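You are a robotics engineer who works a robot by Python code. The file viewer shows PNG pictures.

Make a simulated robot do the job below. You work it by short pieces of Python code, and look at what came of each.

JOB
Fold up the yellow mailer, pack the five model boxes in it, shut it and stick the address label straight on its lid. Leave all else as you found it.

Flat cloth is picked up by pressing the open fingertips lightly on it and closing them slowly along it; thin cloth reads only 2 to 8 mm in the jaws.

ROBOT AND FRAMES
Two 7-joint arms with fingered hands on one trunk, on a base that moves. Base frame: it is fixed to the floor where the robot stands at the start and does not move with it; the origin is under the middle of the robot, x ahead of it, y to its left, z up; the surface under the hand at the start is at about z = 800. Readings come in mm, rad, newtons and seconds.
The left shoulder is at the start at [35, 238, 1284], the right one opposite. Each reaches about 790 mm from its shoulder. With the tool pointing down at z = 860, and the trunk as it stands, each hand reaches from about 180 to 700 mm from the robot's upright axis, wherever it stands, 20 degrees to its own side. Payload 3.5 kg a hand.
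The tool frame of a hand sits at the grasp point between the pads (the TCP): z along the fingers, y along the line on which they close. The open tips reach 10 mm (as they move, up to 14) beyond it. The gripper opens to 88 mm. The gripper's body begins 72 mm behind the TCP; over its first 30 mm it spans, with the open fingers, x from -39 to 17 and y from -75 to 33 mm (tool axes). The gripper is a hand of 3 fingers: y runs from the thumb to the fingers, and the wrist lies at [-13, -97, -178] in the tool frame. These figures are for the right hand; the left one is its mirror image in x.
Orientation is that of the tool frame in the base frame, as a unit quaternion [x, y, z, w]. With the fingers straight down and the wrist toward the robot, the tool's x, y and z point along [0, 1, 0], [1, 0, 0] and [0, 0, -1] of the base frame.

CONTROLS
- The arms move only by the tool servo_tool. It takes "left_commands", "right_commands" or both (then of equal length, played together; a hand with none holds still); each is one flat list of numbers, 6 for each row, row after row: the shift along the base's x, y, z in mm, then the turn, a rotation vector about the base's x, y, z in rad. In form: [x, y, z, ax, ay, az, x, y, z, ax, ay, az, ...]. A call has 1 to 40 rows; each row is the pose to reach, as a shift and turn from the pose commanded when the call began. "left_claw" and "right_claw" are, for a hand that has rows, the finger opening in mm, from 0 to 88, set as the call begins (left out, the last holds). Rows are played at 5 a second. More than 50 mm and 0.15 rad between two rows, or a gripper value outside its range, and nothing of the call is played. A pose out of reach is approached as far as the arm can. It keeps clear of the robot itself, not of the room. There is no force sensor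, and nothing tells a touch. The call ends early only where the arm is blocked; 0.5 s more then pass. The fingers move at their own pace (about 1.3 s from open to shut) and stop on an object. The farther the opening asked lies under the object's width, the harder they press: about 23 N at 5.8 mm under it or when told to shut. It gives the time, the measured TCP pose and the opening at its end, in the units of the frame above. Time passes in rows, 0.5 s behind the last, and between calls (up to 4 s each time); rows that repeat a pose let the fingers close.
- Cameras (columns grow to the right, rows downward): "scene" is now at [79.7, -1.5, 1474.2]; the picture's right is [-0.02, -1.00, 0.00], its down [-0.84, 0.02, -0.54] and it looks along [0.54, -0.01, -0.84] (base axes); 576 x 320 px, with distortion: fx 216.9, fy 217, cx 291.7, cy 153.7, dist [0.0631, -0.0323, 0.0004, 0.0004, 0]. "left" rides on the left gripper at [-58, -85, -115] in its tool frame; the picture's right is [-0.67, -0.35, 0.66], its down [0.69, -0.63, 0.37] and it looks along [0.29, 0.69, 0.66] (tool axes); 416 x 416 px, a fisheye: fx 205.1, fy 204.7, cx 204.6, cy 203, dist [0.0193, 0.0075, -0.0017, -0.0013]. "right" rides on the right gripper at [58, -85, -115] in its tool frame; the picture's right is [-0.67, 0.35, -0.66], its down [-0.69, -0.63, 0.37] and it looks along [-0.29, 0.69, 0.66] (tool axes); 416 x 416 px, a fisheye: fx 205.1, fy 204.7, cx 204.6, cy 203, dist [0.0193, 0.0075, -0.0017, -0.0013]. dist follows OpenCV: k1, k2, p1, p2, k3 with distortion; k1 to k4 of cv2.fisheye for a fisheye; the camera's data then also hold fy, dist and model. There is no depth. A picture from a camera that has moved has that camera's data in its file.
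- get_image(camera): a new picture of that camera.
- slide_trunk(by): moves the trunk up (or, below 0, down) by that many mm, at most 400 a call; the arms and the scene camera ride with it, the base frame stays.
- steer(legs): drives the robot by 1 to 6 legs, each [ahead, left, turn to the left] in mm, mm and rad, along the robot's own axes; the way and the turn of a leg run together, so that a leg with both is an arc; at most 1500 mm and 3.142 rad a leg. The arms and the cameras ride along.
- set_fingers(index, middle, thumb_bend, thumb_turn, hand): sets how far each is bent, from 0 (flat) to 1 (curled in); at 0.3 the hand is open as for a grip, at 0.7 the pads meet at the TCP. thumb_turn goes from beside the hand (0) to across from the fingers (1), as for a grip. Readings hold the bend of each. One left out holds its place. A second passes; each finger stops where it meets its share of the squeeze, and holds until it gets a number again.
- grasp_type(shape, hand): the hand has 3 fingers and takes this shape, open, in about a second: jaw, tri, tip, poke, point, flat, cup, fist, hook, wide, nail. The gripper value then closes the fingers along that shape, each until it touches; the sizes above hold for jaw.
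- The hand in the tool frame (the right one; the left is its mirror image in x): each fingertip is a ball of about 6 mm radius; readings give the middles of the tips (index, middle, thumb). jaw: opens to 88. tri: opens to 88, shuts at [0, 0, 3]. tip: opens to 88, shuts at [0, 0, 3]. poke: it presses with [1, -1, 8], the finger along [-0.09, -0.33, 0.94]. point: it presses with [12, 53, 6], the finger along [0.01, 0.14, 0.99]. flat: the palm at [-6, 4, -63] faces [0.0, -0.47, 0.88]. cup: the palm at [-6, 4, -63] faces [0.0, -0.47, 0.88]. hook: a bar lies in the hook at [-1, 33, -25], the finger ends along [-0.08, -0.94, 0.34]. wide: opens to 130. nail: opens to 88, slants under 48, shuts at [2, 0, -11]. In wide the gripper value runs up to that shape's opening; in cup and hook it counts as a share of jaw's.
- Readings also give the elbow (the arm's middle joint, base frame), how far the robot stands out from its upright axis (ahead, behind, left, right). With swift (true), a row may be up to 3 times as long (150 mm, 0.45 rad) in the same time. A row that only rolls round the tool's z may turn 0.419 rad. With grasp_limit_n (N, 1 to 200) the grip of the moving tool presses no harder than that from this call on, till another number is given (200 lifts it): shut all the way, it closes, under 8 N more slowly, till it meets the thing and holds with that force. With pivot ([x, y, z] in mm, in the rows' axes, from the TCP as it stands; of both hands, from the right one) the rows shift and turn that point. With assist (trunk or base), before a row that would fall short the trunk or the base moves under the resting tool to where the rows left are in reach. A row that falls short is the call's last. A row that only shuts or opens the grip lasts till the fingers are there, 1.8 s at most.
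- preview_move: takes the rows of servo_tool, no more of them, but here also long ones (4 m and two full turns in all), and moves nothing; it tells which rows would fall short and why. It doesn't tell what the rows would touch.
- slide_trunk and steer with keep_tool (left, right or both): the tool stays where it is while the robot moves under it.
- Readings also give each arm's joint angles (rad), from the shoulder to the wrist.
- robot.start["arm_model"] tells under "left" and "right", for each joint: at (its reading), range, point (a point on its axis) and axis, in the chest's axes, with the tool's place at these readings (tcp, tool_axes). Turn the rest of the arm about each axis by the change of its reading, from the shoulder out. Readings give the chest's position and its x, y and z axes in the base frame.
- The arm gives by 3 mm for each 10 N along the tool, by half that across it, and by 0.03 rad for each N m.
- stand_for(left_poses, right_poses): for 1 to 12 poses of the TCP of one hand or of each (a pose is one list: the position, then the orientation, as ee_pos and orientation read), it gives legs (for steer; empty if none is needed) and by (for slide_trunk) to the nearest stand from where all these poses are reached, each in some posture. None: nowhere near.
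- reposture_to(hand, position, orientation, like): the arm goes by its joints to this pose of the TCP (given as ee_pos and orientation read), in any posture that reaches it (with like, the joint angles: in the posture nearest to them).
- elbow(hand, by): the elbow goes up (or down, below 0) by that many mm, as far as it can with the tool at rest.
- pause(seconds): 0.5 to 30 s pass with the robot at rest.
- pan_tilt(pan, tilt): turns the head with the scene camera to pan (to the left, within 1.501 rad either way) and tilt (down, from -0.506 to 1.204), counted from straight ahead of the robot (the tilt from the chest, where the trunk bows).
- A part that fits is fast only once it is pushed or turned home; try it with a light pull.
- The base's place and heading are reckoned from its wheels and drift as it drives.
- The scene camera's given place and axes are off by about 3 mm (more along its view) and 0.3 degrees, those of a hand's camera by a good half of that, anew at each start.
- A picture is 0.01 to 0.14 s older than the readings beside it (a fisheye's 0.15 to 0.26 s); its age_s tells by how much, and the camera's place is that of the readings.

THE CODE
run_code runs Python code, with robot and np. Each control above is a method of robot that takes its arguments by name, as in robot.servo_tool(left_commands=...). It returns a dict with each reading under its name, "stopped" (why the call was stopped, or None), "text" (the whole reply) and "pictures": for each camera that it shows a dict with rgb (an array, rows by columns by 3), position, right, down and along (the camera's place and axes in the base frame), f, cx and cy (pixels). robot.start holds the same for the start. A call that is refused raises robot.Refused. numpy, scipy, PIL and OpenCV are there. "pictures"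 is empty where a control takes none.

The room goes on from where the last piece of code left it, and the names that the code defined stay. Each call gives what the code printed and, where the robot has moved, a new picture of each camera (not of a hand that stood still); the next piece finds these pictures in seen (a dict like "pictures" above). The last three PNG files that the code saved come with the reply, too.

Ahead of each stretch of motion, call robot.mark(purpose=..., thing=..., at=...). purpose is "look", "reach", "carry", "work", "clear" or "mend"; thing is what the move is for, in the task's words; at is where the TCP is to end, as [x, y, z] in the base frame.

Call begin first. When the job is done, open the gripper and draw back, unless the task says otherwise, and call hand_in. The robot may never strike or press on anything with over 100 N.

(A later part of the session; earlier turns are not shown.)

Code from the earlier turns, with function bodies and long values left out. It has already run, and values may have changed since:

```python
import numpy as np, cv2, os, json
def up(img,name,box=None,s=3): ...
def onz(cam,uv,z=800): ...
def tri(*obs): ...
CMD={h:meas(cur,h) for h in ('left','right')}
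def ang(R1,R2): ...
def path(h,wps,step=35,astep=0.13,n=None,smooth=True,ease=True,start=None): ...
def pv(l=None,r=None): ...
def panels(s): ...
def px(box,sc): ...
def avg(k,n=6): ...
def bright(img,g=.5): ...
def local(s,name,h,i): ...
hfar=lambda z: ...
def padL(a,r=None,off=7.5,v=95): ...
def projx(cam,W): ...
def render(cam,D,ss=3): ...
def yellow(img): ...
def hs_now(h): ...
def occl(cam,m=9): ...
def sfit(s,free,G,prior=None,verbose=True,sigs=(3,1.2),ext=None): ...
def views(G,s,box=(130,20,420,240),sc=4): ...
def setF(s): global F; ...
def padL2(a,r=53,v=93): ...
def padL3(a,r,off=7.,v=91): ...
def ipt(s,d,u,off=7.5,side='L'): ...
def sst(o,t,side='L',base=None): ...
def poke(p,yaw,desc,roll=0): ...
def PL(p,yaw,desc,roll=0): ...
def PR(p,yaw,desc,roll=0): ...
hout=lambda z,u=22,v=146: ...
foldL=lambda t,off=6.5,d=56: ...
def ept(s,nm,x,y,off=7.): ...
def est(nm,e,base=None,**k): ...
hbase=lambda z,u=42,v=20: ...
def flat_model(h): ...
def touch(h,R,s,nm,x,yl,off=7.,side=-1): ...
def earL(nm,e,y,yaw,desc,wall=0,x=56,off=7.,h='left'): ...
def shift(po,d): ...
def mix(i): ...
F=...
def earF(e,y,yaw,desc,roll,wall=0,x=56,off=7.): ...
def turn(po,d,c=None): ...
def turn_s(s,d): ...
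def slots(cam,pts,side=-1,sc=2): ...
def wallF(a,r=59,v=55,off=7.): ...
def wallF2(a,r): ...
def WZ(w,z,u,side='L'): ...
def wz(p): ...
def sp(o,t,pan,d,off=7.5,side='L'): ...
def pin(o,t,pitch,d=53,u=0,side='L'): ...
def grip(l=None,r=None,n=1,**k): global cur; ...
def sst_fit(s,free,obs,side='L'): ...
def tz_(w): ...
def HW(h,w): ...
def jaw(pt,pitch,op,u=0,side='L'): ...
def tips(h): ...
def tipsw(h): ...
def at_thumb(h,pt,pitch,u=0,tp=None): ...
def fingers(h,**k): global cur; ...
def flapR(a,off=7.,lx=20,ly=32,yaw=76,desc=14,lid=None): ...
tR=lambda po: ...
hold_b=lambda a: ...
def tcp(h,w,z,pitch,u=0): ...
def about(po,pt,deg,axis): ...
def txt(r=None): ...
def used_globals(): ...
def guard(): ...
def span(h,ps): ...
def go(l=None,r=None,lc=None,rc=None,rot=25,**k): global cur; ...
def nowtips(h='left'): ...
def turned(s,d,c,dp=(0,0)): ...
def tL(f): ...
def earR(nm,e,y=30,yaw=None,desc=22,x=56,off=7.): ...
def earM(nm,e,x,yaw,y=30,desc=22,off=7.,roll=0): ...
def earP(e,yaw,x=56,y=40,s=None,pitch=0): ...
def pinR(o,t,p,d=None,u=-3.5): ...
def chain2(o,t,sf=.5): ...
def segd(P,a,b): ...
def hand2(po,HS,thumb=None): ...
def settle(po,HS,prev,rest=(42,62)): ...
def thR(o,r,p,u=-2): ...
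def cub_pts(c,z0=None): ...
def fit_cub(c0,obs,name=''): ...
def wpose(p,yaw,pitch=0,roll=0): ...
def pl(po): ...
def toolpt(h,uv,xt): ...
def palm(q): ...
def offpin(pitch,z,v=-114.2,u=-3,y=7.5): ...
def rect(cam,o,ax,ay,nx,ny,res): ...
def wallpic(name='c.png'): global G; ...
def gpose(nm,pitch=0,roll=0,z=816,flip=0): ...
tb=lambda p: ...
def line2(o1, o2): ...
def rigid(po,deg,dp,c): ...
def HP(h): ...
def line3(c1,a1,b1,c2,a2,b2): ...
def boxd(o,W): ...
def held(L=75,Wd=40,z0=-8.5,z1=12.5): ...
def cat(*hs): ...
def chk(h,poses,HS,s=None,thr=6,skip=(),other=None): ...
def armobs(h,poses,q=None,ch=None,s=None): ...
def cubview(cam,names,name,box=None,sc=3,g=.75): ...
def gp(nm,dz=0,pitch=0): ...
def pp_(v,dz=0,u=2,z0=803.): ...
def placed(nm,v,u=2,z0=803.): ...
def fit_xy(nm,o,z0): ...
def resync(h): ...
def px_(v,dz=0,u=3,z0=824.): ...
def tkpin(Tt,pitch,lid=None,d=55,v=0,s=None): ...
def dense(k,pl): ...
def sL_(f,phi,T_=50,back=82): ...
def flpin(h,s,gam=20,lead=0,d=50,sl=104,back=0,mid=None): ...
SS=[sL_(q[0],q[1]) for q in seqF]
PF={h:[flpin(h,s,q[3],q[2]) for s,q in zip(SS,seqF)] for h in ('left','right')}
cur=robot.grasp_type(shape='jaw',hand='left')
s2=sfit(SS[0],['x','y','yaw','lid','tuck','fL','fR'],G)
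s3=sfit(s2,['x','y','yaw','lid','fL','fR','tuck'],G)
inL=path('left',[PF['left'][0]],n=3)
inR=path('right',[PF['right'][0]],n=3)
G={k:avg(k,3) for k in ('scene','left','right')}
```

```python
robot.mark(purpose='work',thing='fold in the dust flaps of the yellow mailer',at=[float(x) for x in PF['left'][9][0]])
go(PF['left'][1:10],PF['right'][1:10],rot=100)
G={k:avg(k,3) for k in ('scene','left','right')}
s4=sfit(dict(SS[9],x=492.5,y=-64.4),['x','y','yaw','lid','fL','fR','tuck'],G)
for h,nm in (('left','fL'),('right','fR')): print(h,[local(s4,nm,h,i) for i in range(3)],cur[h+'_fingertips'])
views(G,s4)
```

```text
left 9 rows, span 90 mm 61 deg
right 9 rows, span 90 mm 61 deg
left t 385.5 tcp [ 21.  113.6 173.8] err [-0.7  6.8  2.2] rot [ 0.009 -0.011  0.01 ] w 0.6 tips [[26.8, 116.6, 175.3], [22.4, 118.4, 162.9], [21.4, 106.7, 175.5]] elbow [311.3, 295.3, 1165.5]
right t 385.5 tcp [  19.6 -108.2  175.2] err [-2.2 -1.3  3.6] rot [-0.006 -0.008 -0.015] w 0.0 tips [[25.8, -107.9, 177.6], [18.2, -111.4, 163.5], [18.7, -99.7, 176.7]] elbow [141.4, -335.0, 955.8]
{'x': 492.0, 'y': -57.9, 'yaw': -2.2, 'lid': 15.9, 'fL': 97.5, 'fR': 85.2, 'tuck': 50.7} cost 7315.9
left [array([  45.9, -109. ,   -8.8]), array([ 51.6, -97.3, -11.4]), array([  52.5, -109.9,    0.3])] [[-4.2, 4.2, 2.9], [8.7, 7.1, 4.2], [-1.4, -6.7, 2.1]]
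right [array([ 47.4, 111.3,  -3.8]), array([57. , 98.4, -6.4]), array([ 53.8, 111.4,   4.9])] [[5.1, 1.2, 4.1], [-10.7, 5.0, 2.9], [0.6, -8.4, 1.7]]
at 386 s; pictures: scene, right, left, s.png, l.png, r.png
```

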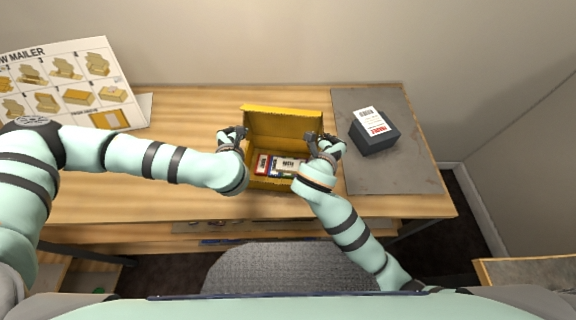

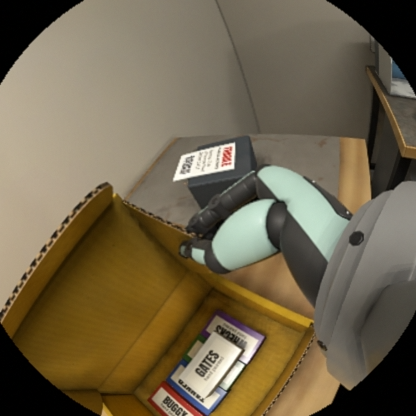

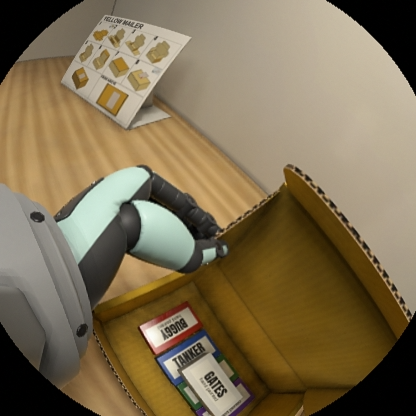

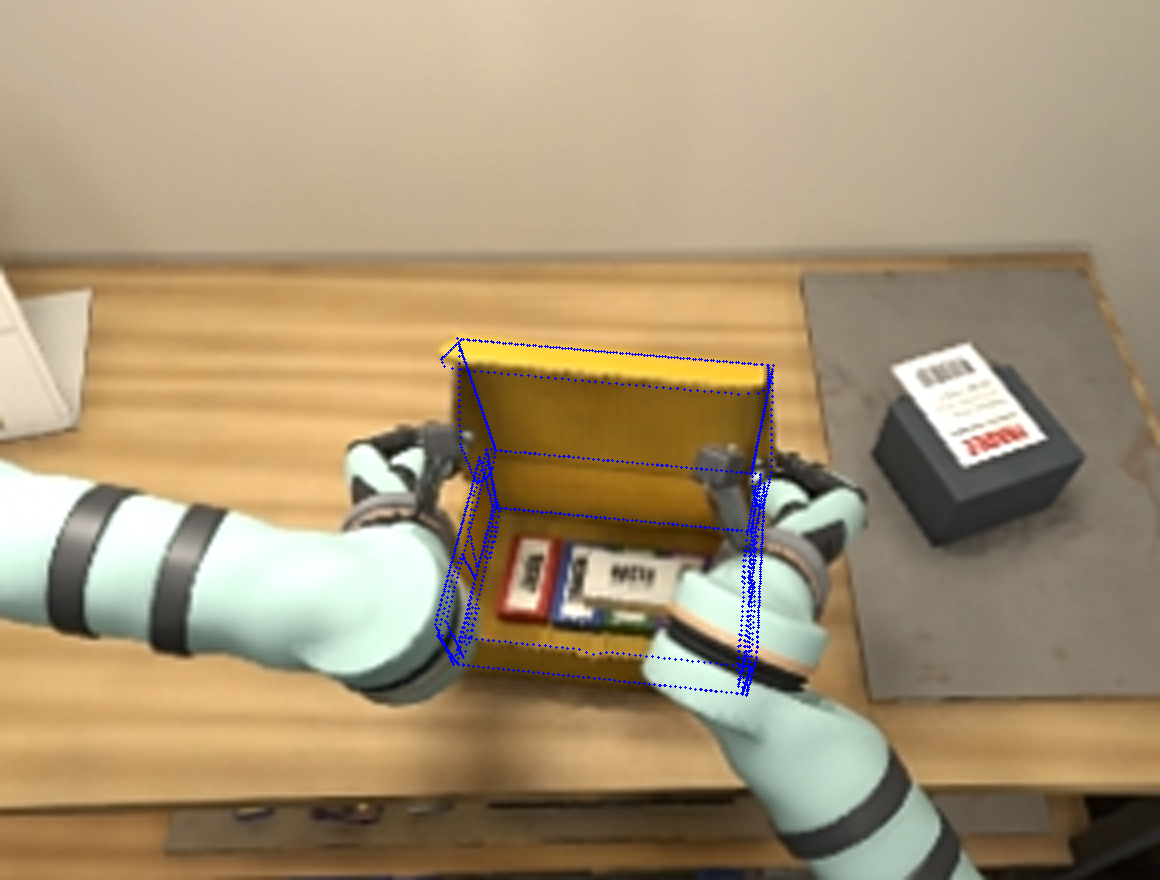

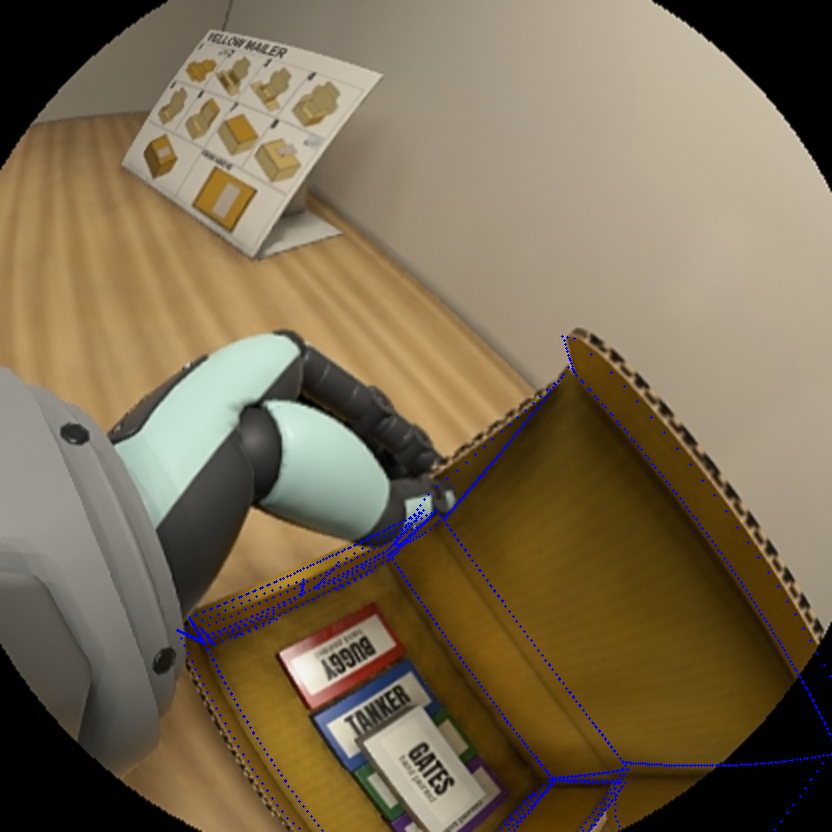

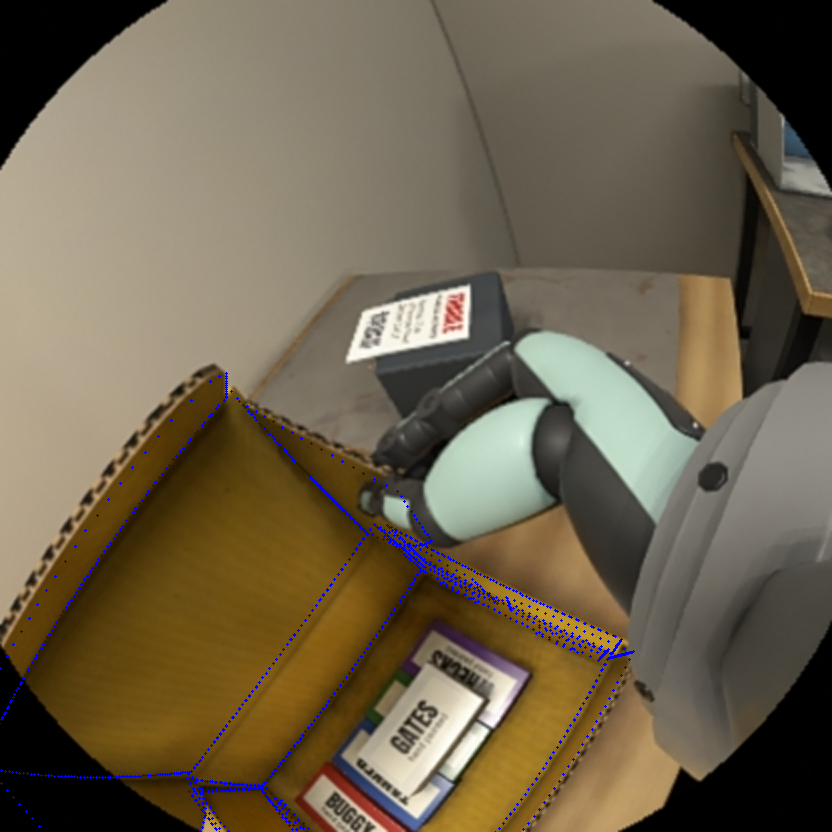

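```python
print(cur['text'])
for h in ('left','right'): resync(h)
print(robot.preview_move(left_commands=[0]*6)['text'])
```

```text
clock: 385.5
left_ee_pos: [516.0, 48.0, 973.8]
left_orientation: [0.099, 0.844, -0.18, 0.495]
left_grip_width: 0.6
left_shape: jaw
left_bend: [0.71, 0.7, 0.69, 1.0]
left_fingertips: [[-4.2, 4.2, 2.9], [8.7, 7.1, 4.2], [-1.4, -6.7, 2.1]]
left_joint angles: [1.091, 0.81, -1.635, 2.142, 2.445, 2.023, -0.386]
left_elbow: [311.3, 295.3, 1165.5]
right_ee_pos: [506.4, -173.6, 975.2]
right_orientation: [0.848, 0.065, 0.501, -0.162]
right_grip_width: 0.0
right_shape: wide
right_bend: [0.71, 0.71, 0.67, 1.0]
right_fingertips: [[5.1, 1.2, 4.1], [-10.7, 5.0, 2.9], [0.6, -8.4, 1.7]]
right_joint angles: [0.08, 0.003, -0.681, 2.037, -0.346, -1.789, 2.953]
right_elbow: [141.4, -335.0, 955.8]
left joints allow a turn about the tool's z of: [4.189, -2.269]
right joints allow a turn about the tool's z of: [0.175, -5.236]
trunk travel left (down, up): [-331.0, 123.0]
robot x, y, heading: [66.8, -117.5, 0.092]
stands out: [478.0, 245.0, 463.0, 304.0]
chest position: [48.8, -119.6, 1255.7]
chest axes: [[0.9951, 0.0898, -0.042], [-0.0899, 0.9959, -0.0012], [0.0417, 0.005, 0.9991]]
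head pan, tilt: [-0.019, 0.965]
left cmd shift [-0.2 -0.3 -0.6]
right cmd shift [-0.3 -0.4 -0.3]
every row is in reach
left fingertips at the last pose, as now bent (base frame): [[523.0, 44.0, 973.0], [517.0, 45.0, 960.0], [516.0, 34.0, 972.0]]
at 386 s; pictures: scene
```

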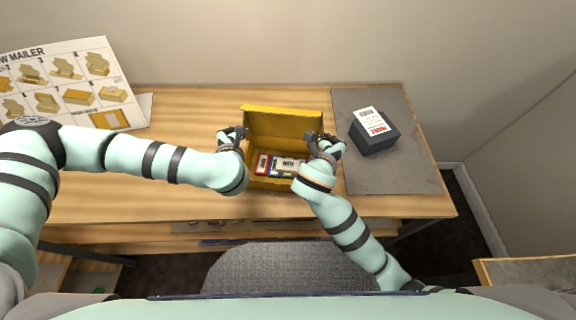

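```python
r_=robot.get_image(camera='left'); print(r_['text'][:900])
print(robot.start['arm_model']['left'])
G={k:avg(k,5) for k in ('scene','left','right')}
for h,off in (('left',[-58,-85,-115]),('right',[58,-85,-115])):
    p,R=CMD[h]; print(h,'cam from cmd',(p+R@np.array(off)).round(1),'cam',np.round(G[h]['position'],1), np.round(r_['pictures']['left']['position'],1))
up(bright(G['left']['rgb'],.6),'l.png',(80,150,416,416),4); up(bright(G['right']['rgb'],.6),'r.png',(0,150,336,416),4); up(bright(G['scene']['rgb'],.7),'s.png',(210,90,360,210),8)
```

```text
taken
{'at': [0.95243, 0.44715, -0.64368, 1.69524, 1.13865, -2.03732, 1.57725], 'range': [[-1.15192, 2.96706], [-0.40143, 2.56563], [-2.56563, 2.56563], [0.03491, 2.51327], [-2.86234, 2.86234], [-2.86234, 2.86234], [-3.00197, 3.00197]], 'point': [[37.4, 173.0, 1.1], [53.6, 238.0, 9.2], [126.5, 265.9, -36.3], [312.1, 309.7, -130.7], [376.5, 244.8, -101.7], [460.1, 93.7, -12.5], [494.6, 93.7, -55.3]], 'axis': [[0.0006, -0.9553, -0.2955], [0.5781, -0.2408, 0.7796], [-0.8071, -0.3096, 0.5028], [-0.2507, -0.5913, -0.7665], [-0.4302, 0.7774, -0.4589], [-0.988, 0.0055, -0.1542], [-0.6278, 0.0, 0.7784]], 'slides': [False, False, False, False, False, False, False], 'tcp': [562.8, 81.0, -187.0], 'tool_axes': [[0.0, 1.0, -0.0001], [0.9995, 0.0, 0.0329], [0.0329, -0.0001, -0.9995]]}
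left cam from cmd [ 424.5   12.2 1092.1] cam [ 421.8   15.8 1092.2] [ 421.4   15.9 1092.7]
right cam from cmd [ 419.1 -136.8 1092.1] cam [ 416.1 -138.9 1093.1] [ 421.4   15.9 1092.7]
at 386 s; pictures: l.png, r.png, s.png
```

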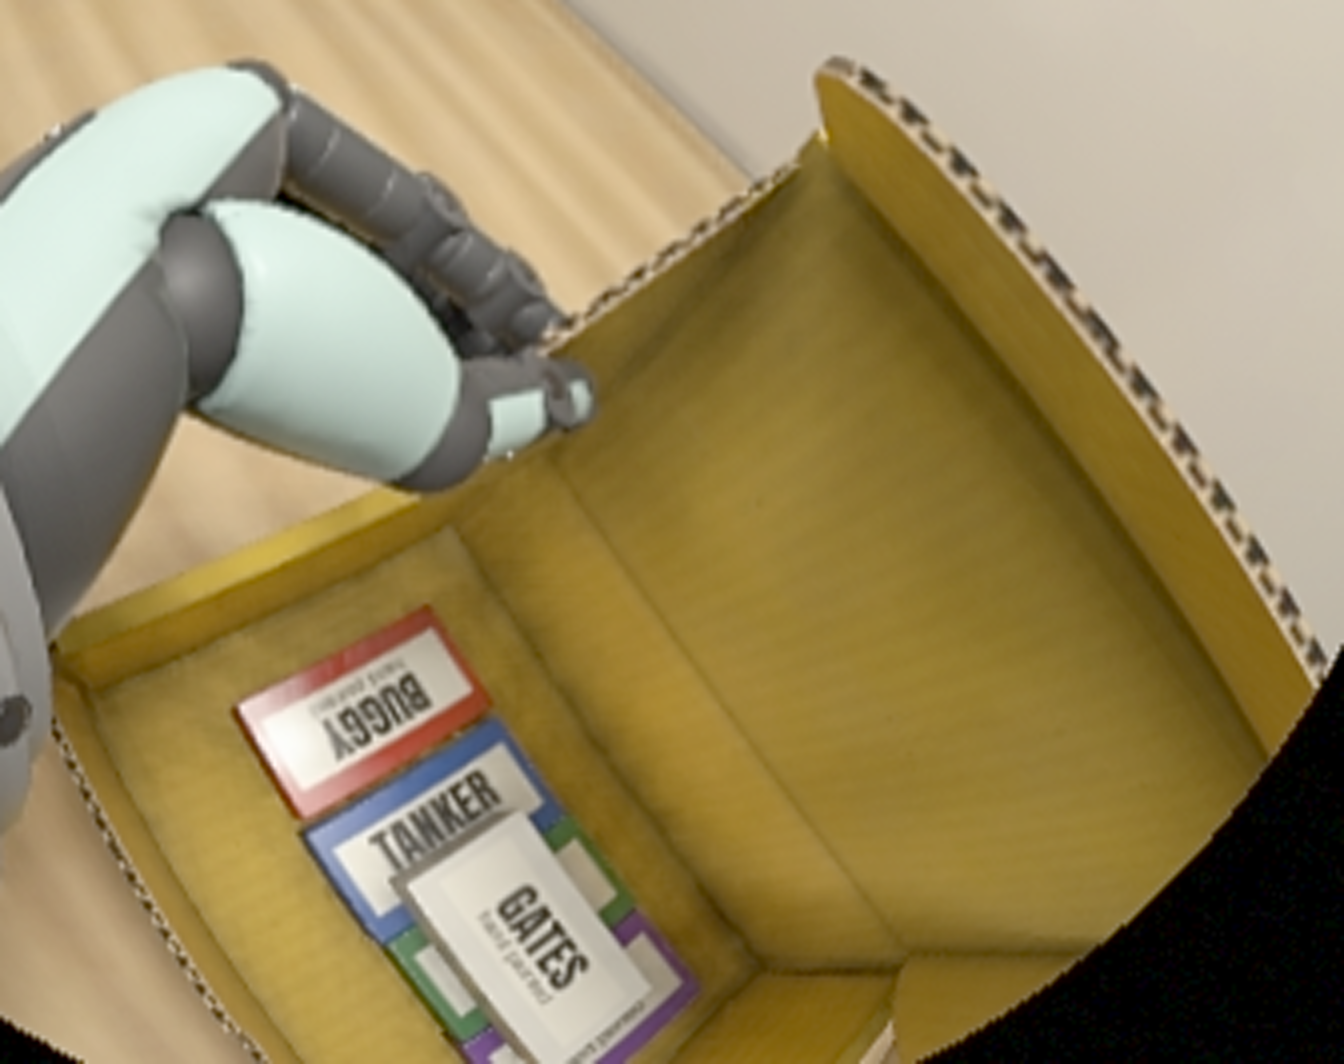

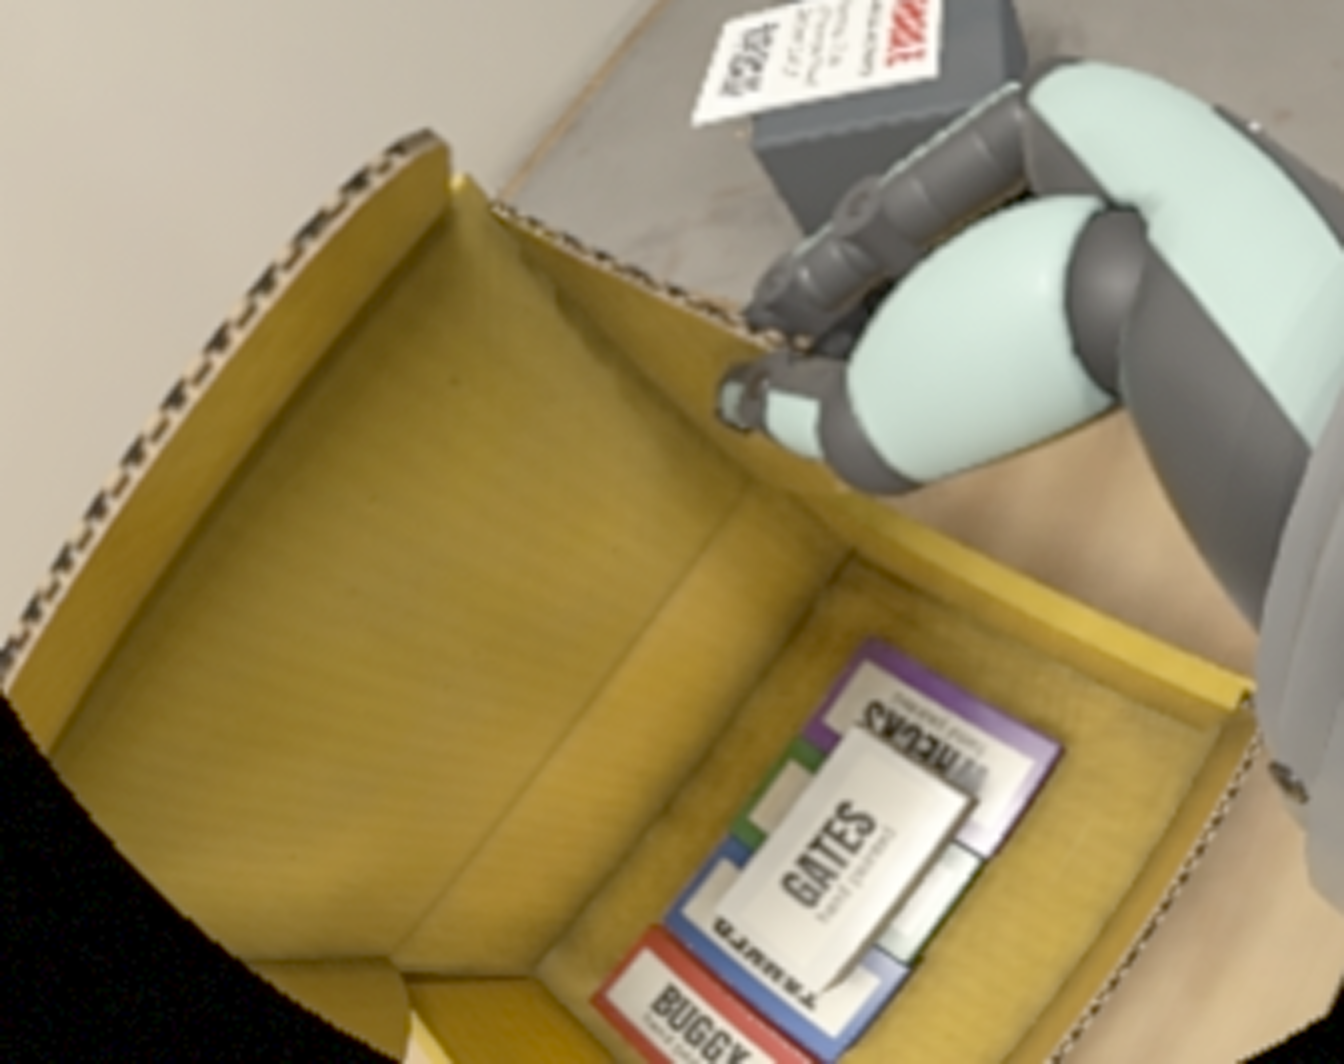

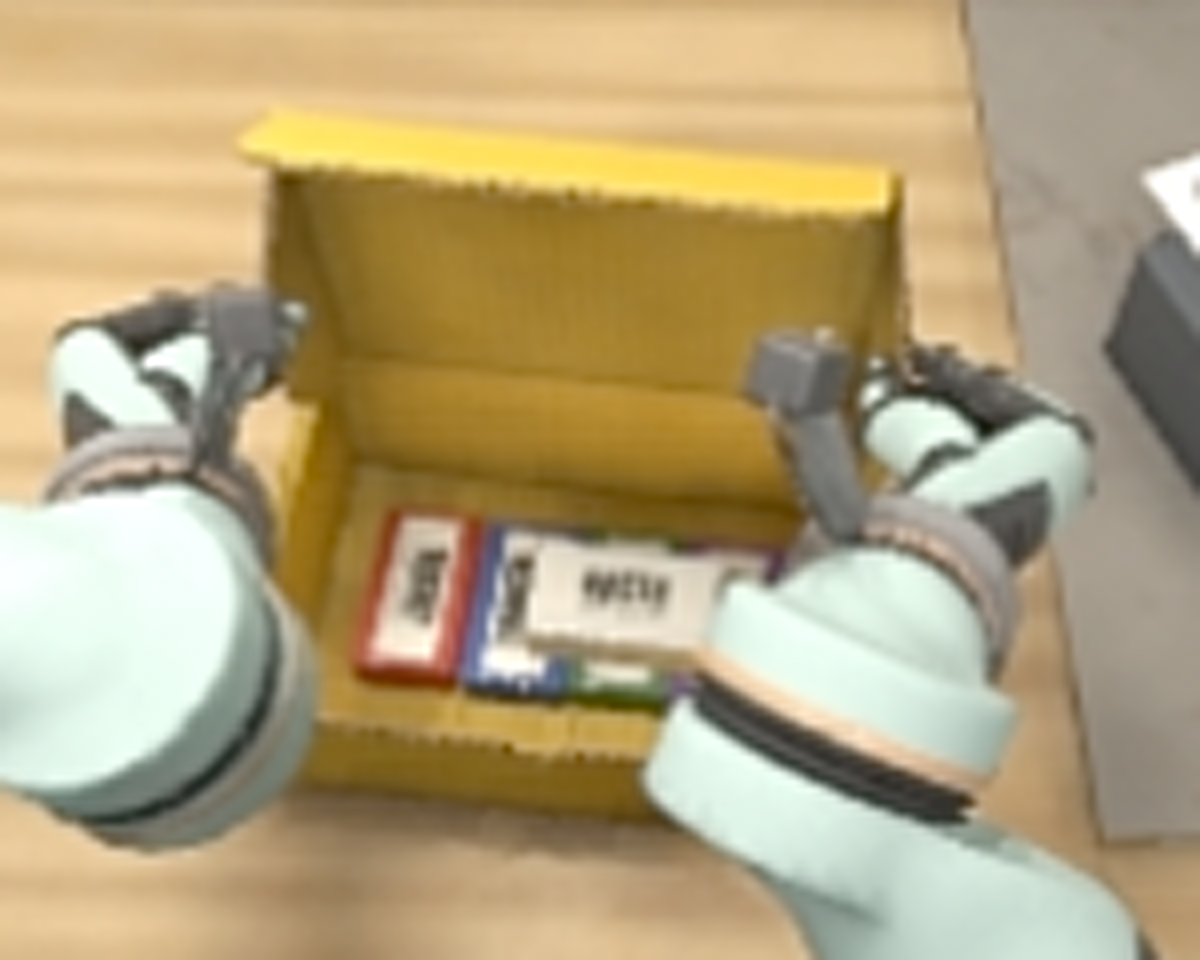

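```python
pl_=px((80,150),4); pr_=px((0,150),4); ps_=px((210,90),8)
Lc,Rc,Sc=G['left'],G['right'],G['scene']
for nm,o in (('hingeL',[(Lc,pl_(552,452)),(Rc,pr_(397,958))]),('hingeR',[(Lc,pl_(905,953)),(Rc,pr_(750,482))]),('floorBL',[(Lc,pl_(452,528)),(Rc,pr_(535,975))]),('floorBR',[(Lc,pl_(755,965)),(Rc,pr_(855,557))]),
  ('lidL',[(Lc,pl_(815,135)),(Sc,ps_(275,112))]),('lidR',[(Rc,pr_(460,180)),(Sc,ps_(900,178))])):
    p,res=tri(*o); print(nm,F.l(p).round(1),res)
for nm,c,uv in (('floorFL',Lc,pl_(90,690)),('floorFR',Rc,pr_(1222,728)),('floorBL',Lc,pl_(452,528)),('floorBR',Rc,pr_(855,557))): print(nm,F.l(onz(c,uv,803)).round(1))
for nm,c,uv in (('topFL',Lc,pl_(52,652)),('topL in',Lc,pl_(420,522)),('topL out',Lc,pl_(390,490)),('topFR',Rc,pr_(1242,708)),('topFR out',Rc,pr_(1245,685)),('topR in',Rc,pr_(900,540)),('topR out',Rc,pr_(905,500))): print(nm,F.l(onz(c,uv,876)).round(1))
```

```text
hingeL [ 80.2 112.3  73.3] [0.2 0.2]
hingeR [ 74.3 -98.   77.1] [2.1 2.1]
floorBL [ 70.4 115.7   4.9] [1.1 1.1]
floorBR [  67.2 -101.     0.6] [1.5 1.5]
lidL [ 73.3 115.5 218.8] [0.1 0.1]
lidR [ 58.4 -98.4 227.5] [0.5 0.5]
floorFL [-75.9 120.2   3. ]
floorFR [ -79.7 -104.8    3. ]
floorBL [ 70.1 115.9   3. ]
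floorBR [  67.7 -100.8    3. ]
topFL [-79.5 121.8  76. ]
topL in [ 26.7 112.3  76. ]
topL out [ 24.  124.7  76. ]
topFR [ -80.  -104.1   76. ]
topFR out [ -78.2 -109.6   76. ]
topR in [  23.5 -105.4   76. ]
topR out [  28.9 -116.4   76. ]
at 386 s; pictures: none, as the robot has not moved
```

```python
def flrow(h,phi,dv,f=93,lead=-25,gam=None):
    gam=120-phi if gam is None else gam
    p,R=flpin(h,sL_(f,phi),gam,lead); return (p+F.w([0,dv,0])-F.w([0,0,0]),R)
print(np.abs(flrow('left',74,0)[0]-PF['left'][10][0]).max(),ang(flrow('left',74,0)[1],PF['left'][10][1]))
Lr=[flrow('left',ph,-4*k) for ph,k in ((79,.6),(75,1),(70,1))]; Rr=[flrow('right',ph,7*k) for ph,k in ((79,.6),(75,1),(70,1))]
t=pv(Lr,Rr)
assert 'short' not in t
robot.mark(purpose='work',thing='lower the lid of the yellow mailer with its dust flaps held in',at=[float(x) for x in Lr[-1][0]])
go(Lr,Rr)
G={k:avg(k,4) for k in ('scene','left','right')}
up(bright(G['left']['rgb'],.6),'l.png',(80,150,416,416),4); up(bright(G['right']['rgb'],.6),'r.png',(0,150,336,416),4); up(bright(G['scene']['rgb'],.7),'s.png',(210,90,360,210),8)
```

```text
0.0 0.0
preview: every row is in reach
left fingertips at the last pose, as now bent (base frame): [[504.0, 40.0, 958.0], [498.0, 41.0, 945.0], [497.0, 31.0, 957.0]]
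right fingertips at the last pose, as now bent (base frame): [[496.0, -165.0, 959.0], [489.0, -168.0, 944.0], [490.0, -157.0, 957.0]]
left 3 rows, span 24 mm 1 deg
right 3 rows, span 25 mm 1 deg
left t 386.7 tcp [  1.1 107.6 159. ] err [-2.1  4.8  2.8] rot [ 0.005 -0.011  0.014] w 1.1 tips [[6.9, 111.0, 159.7], [-1.1, 110.9, 146.9], [0.9, 103.0, 159.7]] elbow [310.0, 290.3, 1154.6]
right t 386.7 tcp [   1.  -104.2  160.1] err [-2.2 -4.4  3.9] rot [-0.009 -0.012 -0.021] w 1.1 tips [[7.6, -105.4, 163.2], [0.7, -107.7, 149.6], [0.1, -95.8, 161.7]] elbow [127.5, -338.4, 955.9]
at 387 s; pictures: scene, right, left, l.png, r.png, s.png
```

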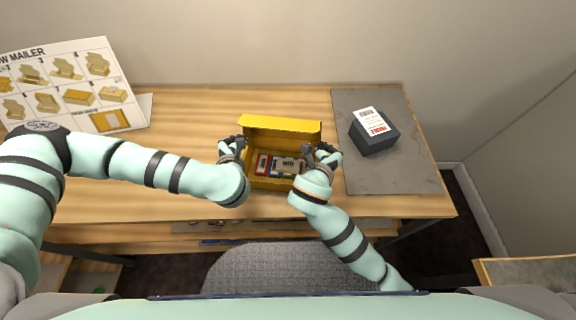

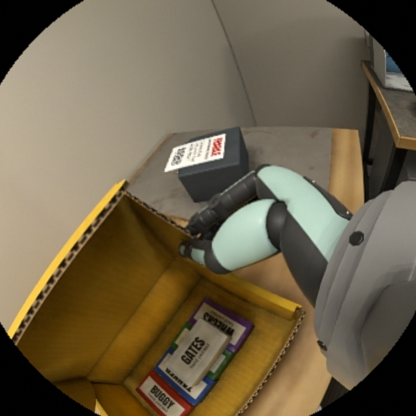

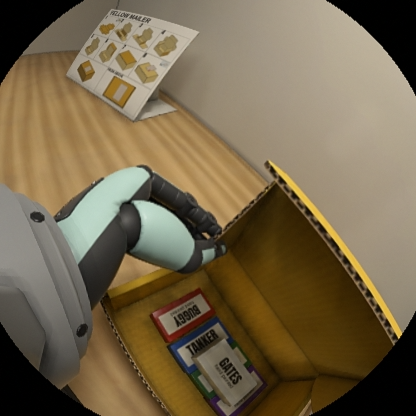

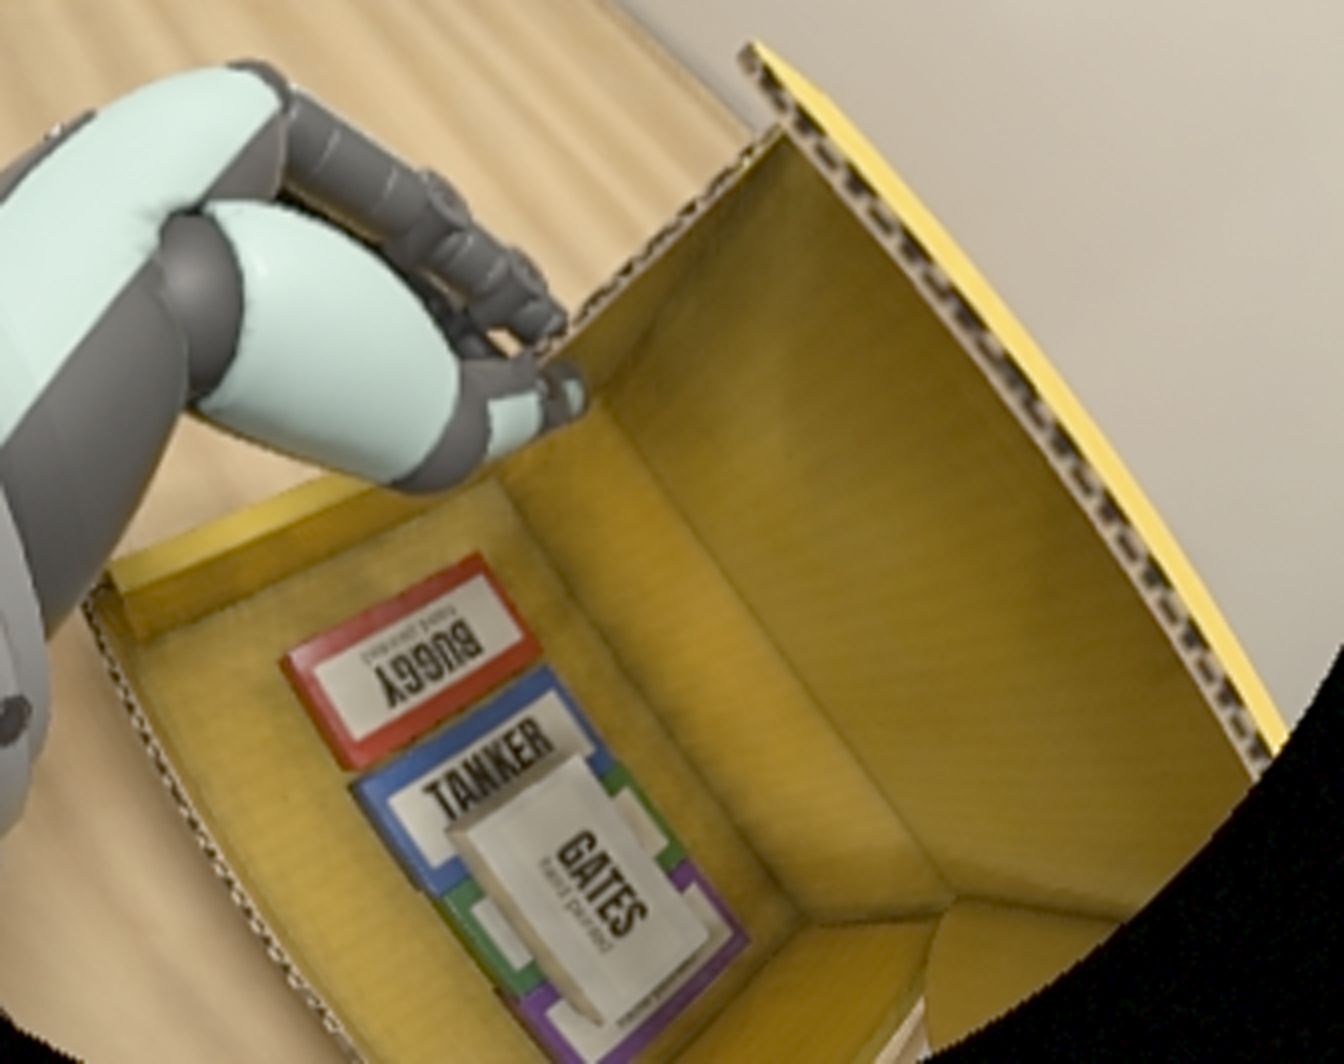

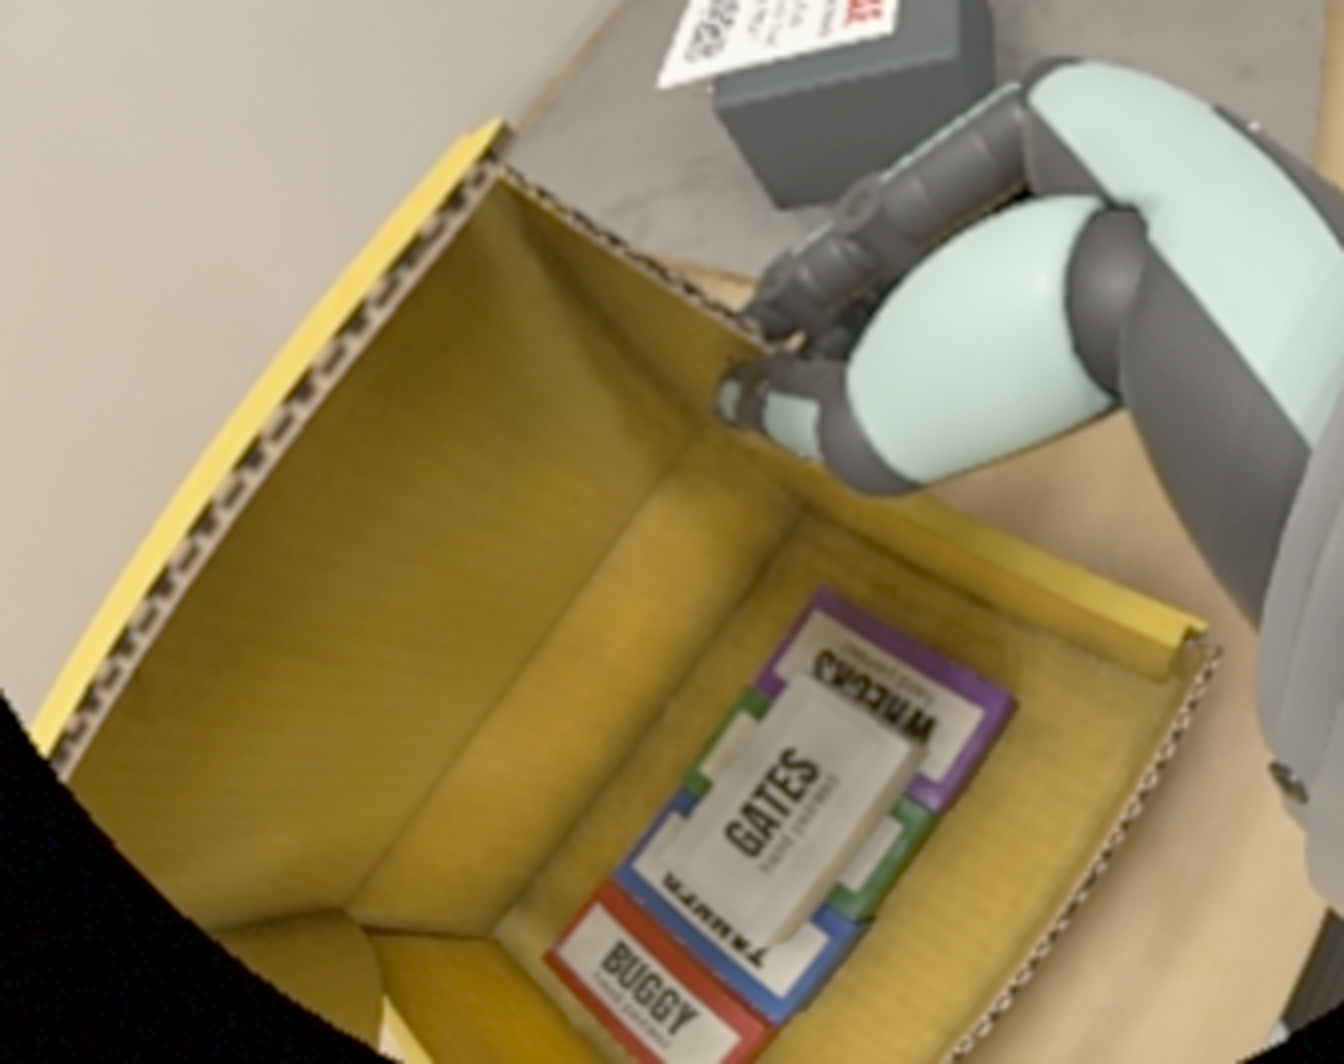

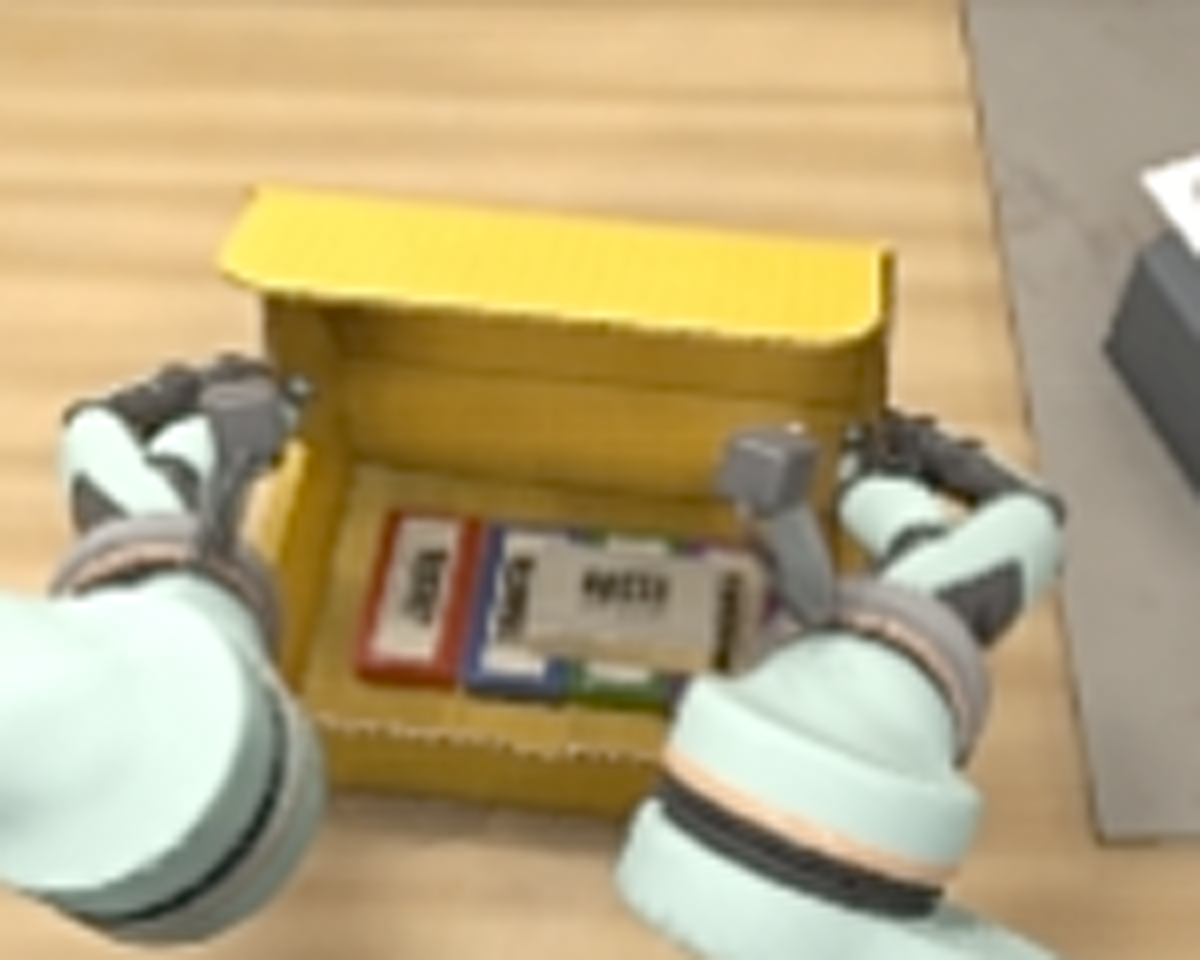

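```python
Lr=[flrow('left',ph,dv) for ph,dv in ((67,-3),(63,-2),(59,-2))]; Rr=[flrow('right',ph,dv) for ph,dv in ((67,10),(63,10.5),(59,10.5))]
t=pv(Lr,Rr)
assert 'short' not in t
robot.mark(purpose='work',thing='lower the lid of the yellow mailer with its dust flaps held in',at=[float(x) for x in Lr[-1][0]])
go(Lr,Rr)
G={k:avg(k,4) for k in ('scene','left','right')}
up(bright(G['left']['rgb'],.6),'l.png',(80,150,416,416),4); up(bright(G['right']['rgb'],.6),'r.png',(0,150,336,416),4); up(bright(G['scene']['rgb'],.7),'s.png',(210,90,360,210),8)
```

```text
preview: every row is in reach
left fingertips at the last pose, as now bent (base frame): [[491.0, 43.0, 942.0], [483.0, 43.0, 927.0], [483.0, 36.0, 940.0]]
right fingertips at the last pose, as now bent (base frame): [[483.0, -162.0, 942.0], [475.0, -164.0, 929.0], [476.0, -153.0, 940.0]]
left 3 rows, span 22 mm 1 deg
right 3 rows, span 22 mm 1 deg
left t 388.2 tcp [-12.7 109.3 141.5] err [-2.   4.4  2.6] rot [ 0.001 -0.007  0.017] w 1.4 tips [[-6.9, 112.2, 144.1], [-12.5, 114.0, 131.3], [-12.9, 104.7, 142.2]] elbow [302.3, 296.5, 1149.3]
right t 388.2 tcp [ -12.5 -100.5  142.9] err [-1.8 -4.1  4. ] rot [-0.009 -0.013 -0.025] w 1.9 tips [[-6.3, -102.4, 146.5], [-12.8, -103.9, 132.3], [-12.4, -92.6, 145.3]] elbow [110.4, -340.3, 953.2]
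at 388 s; pictures: scene, right, left, l.png, r.png, s.png
```

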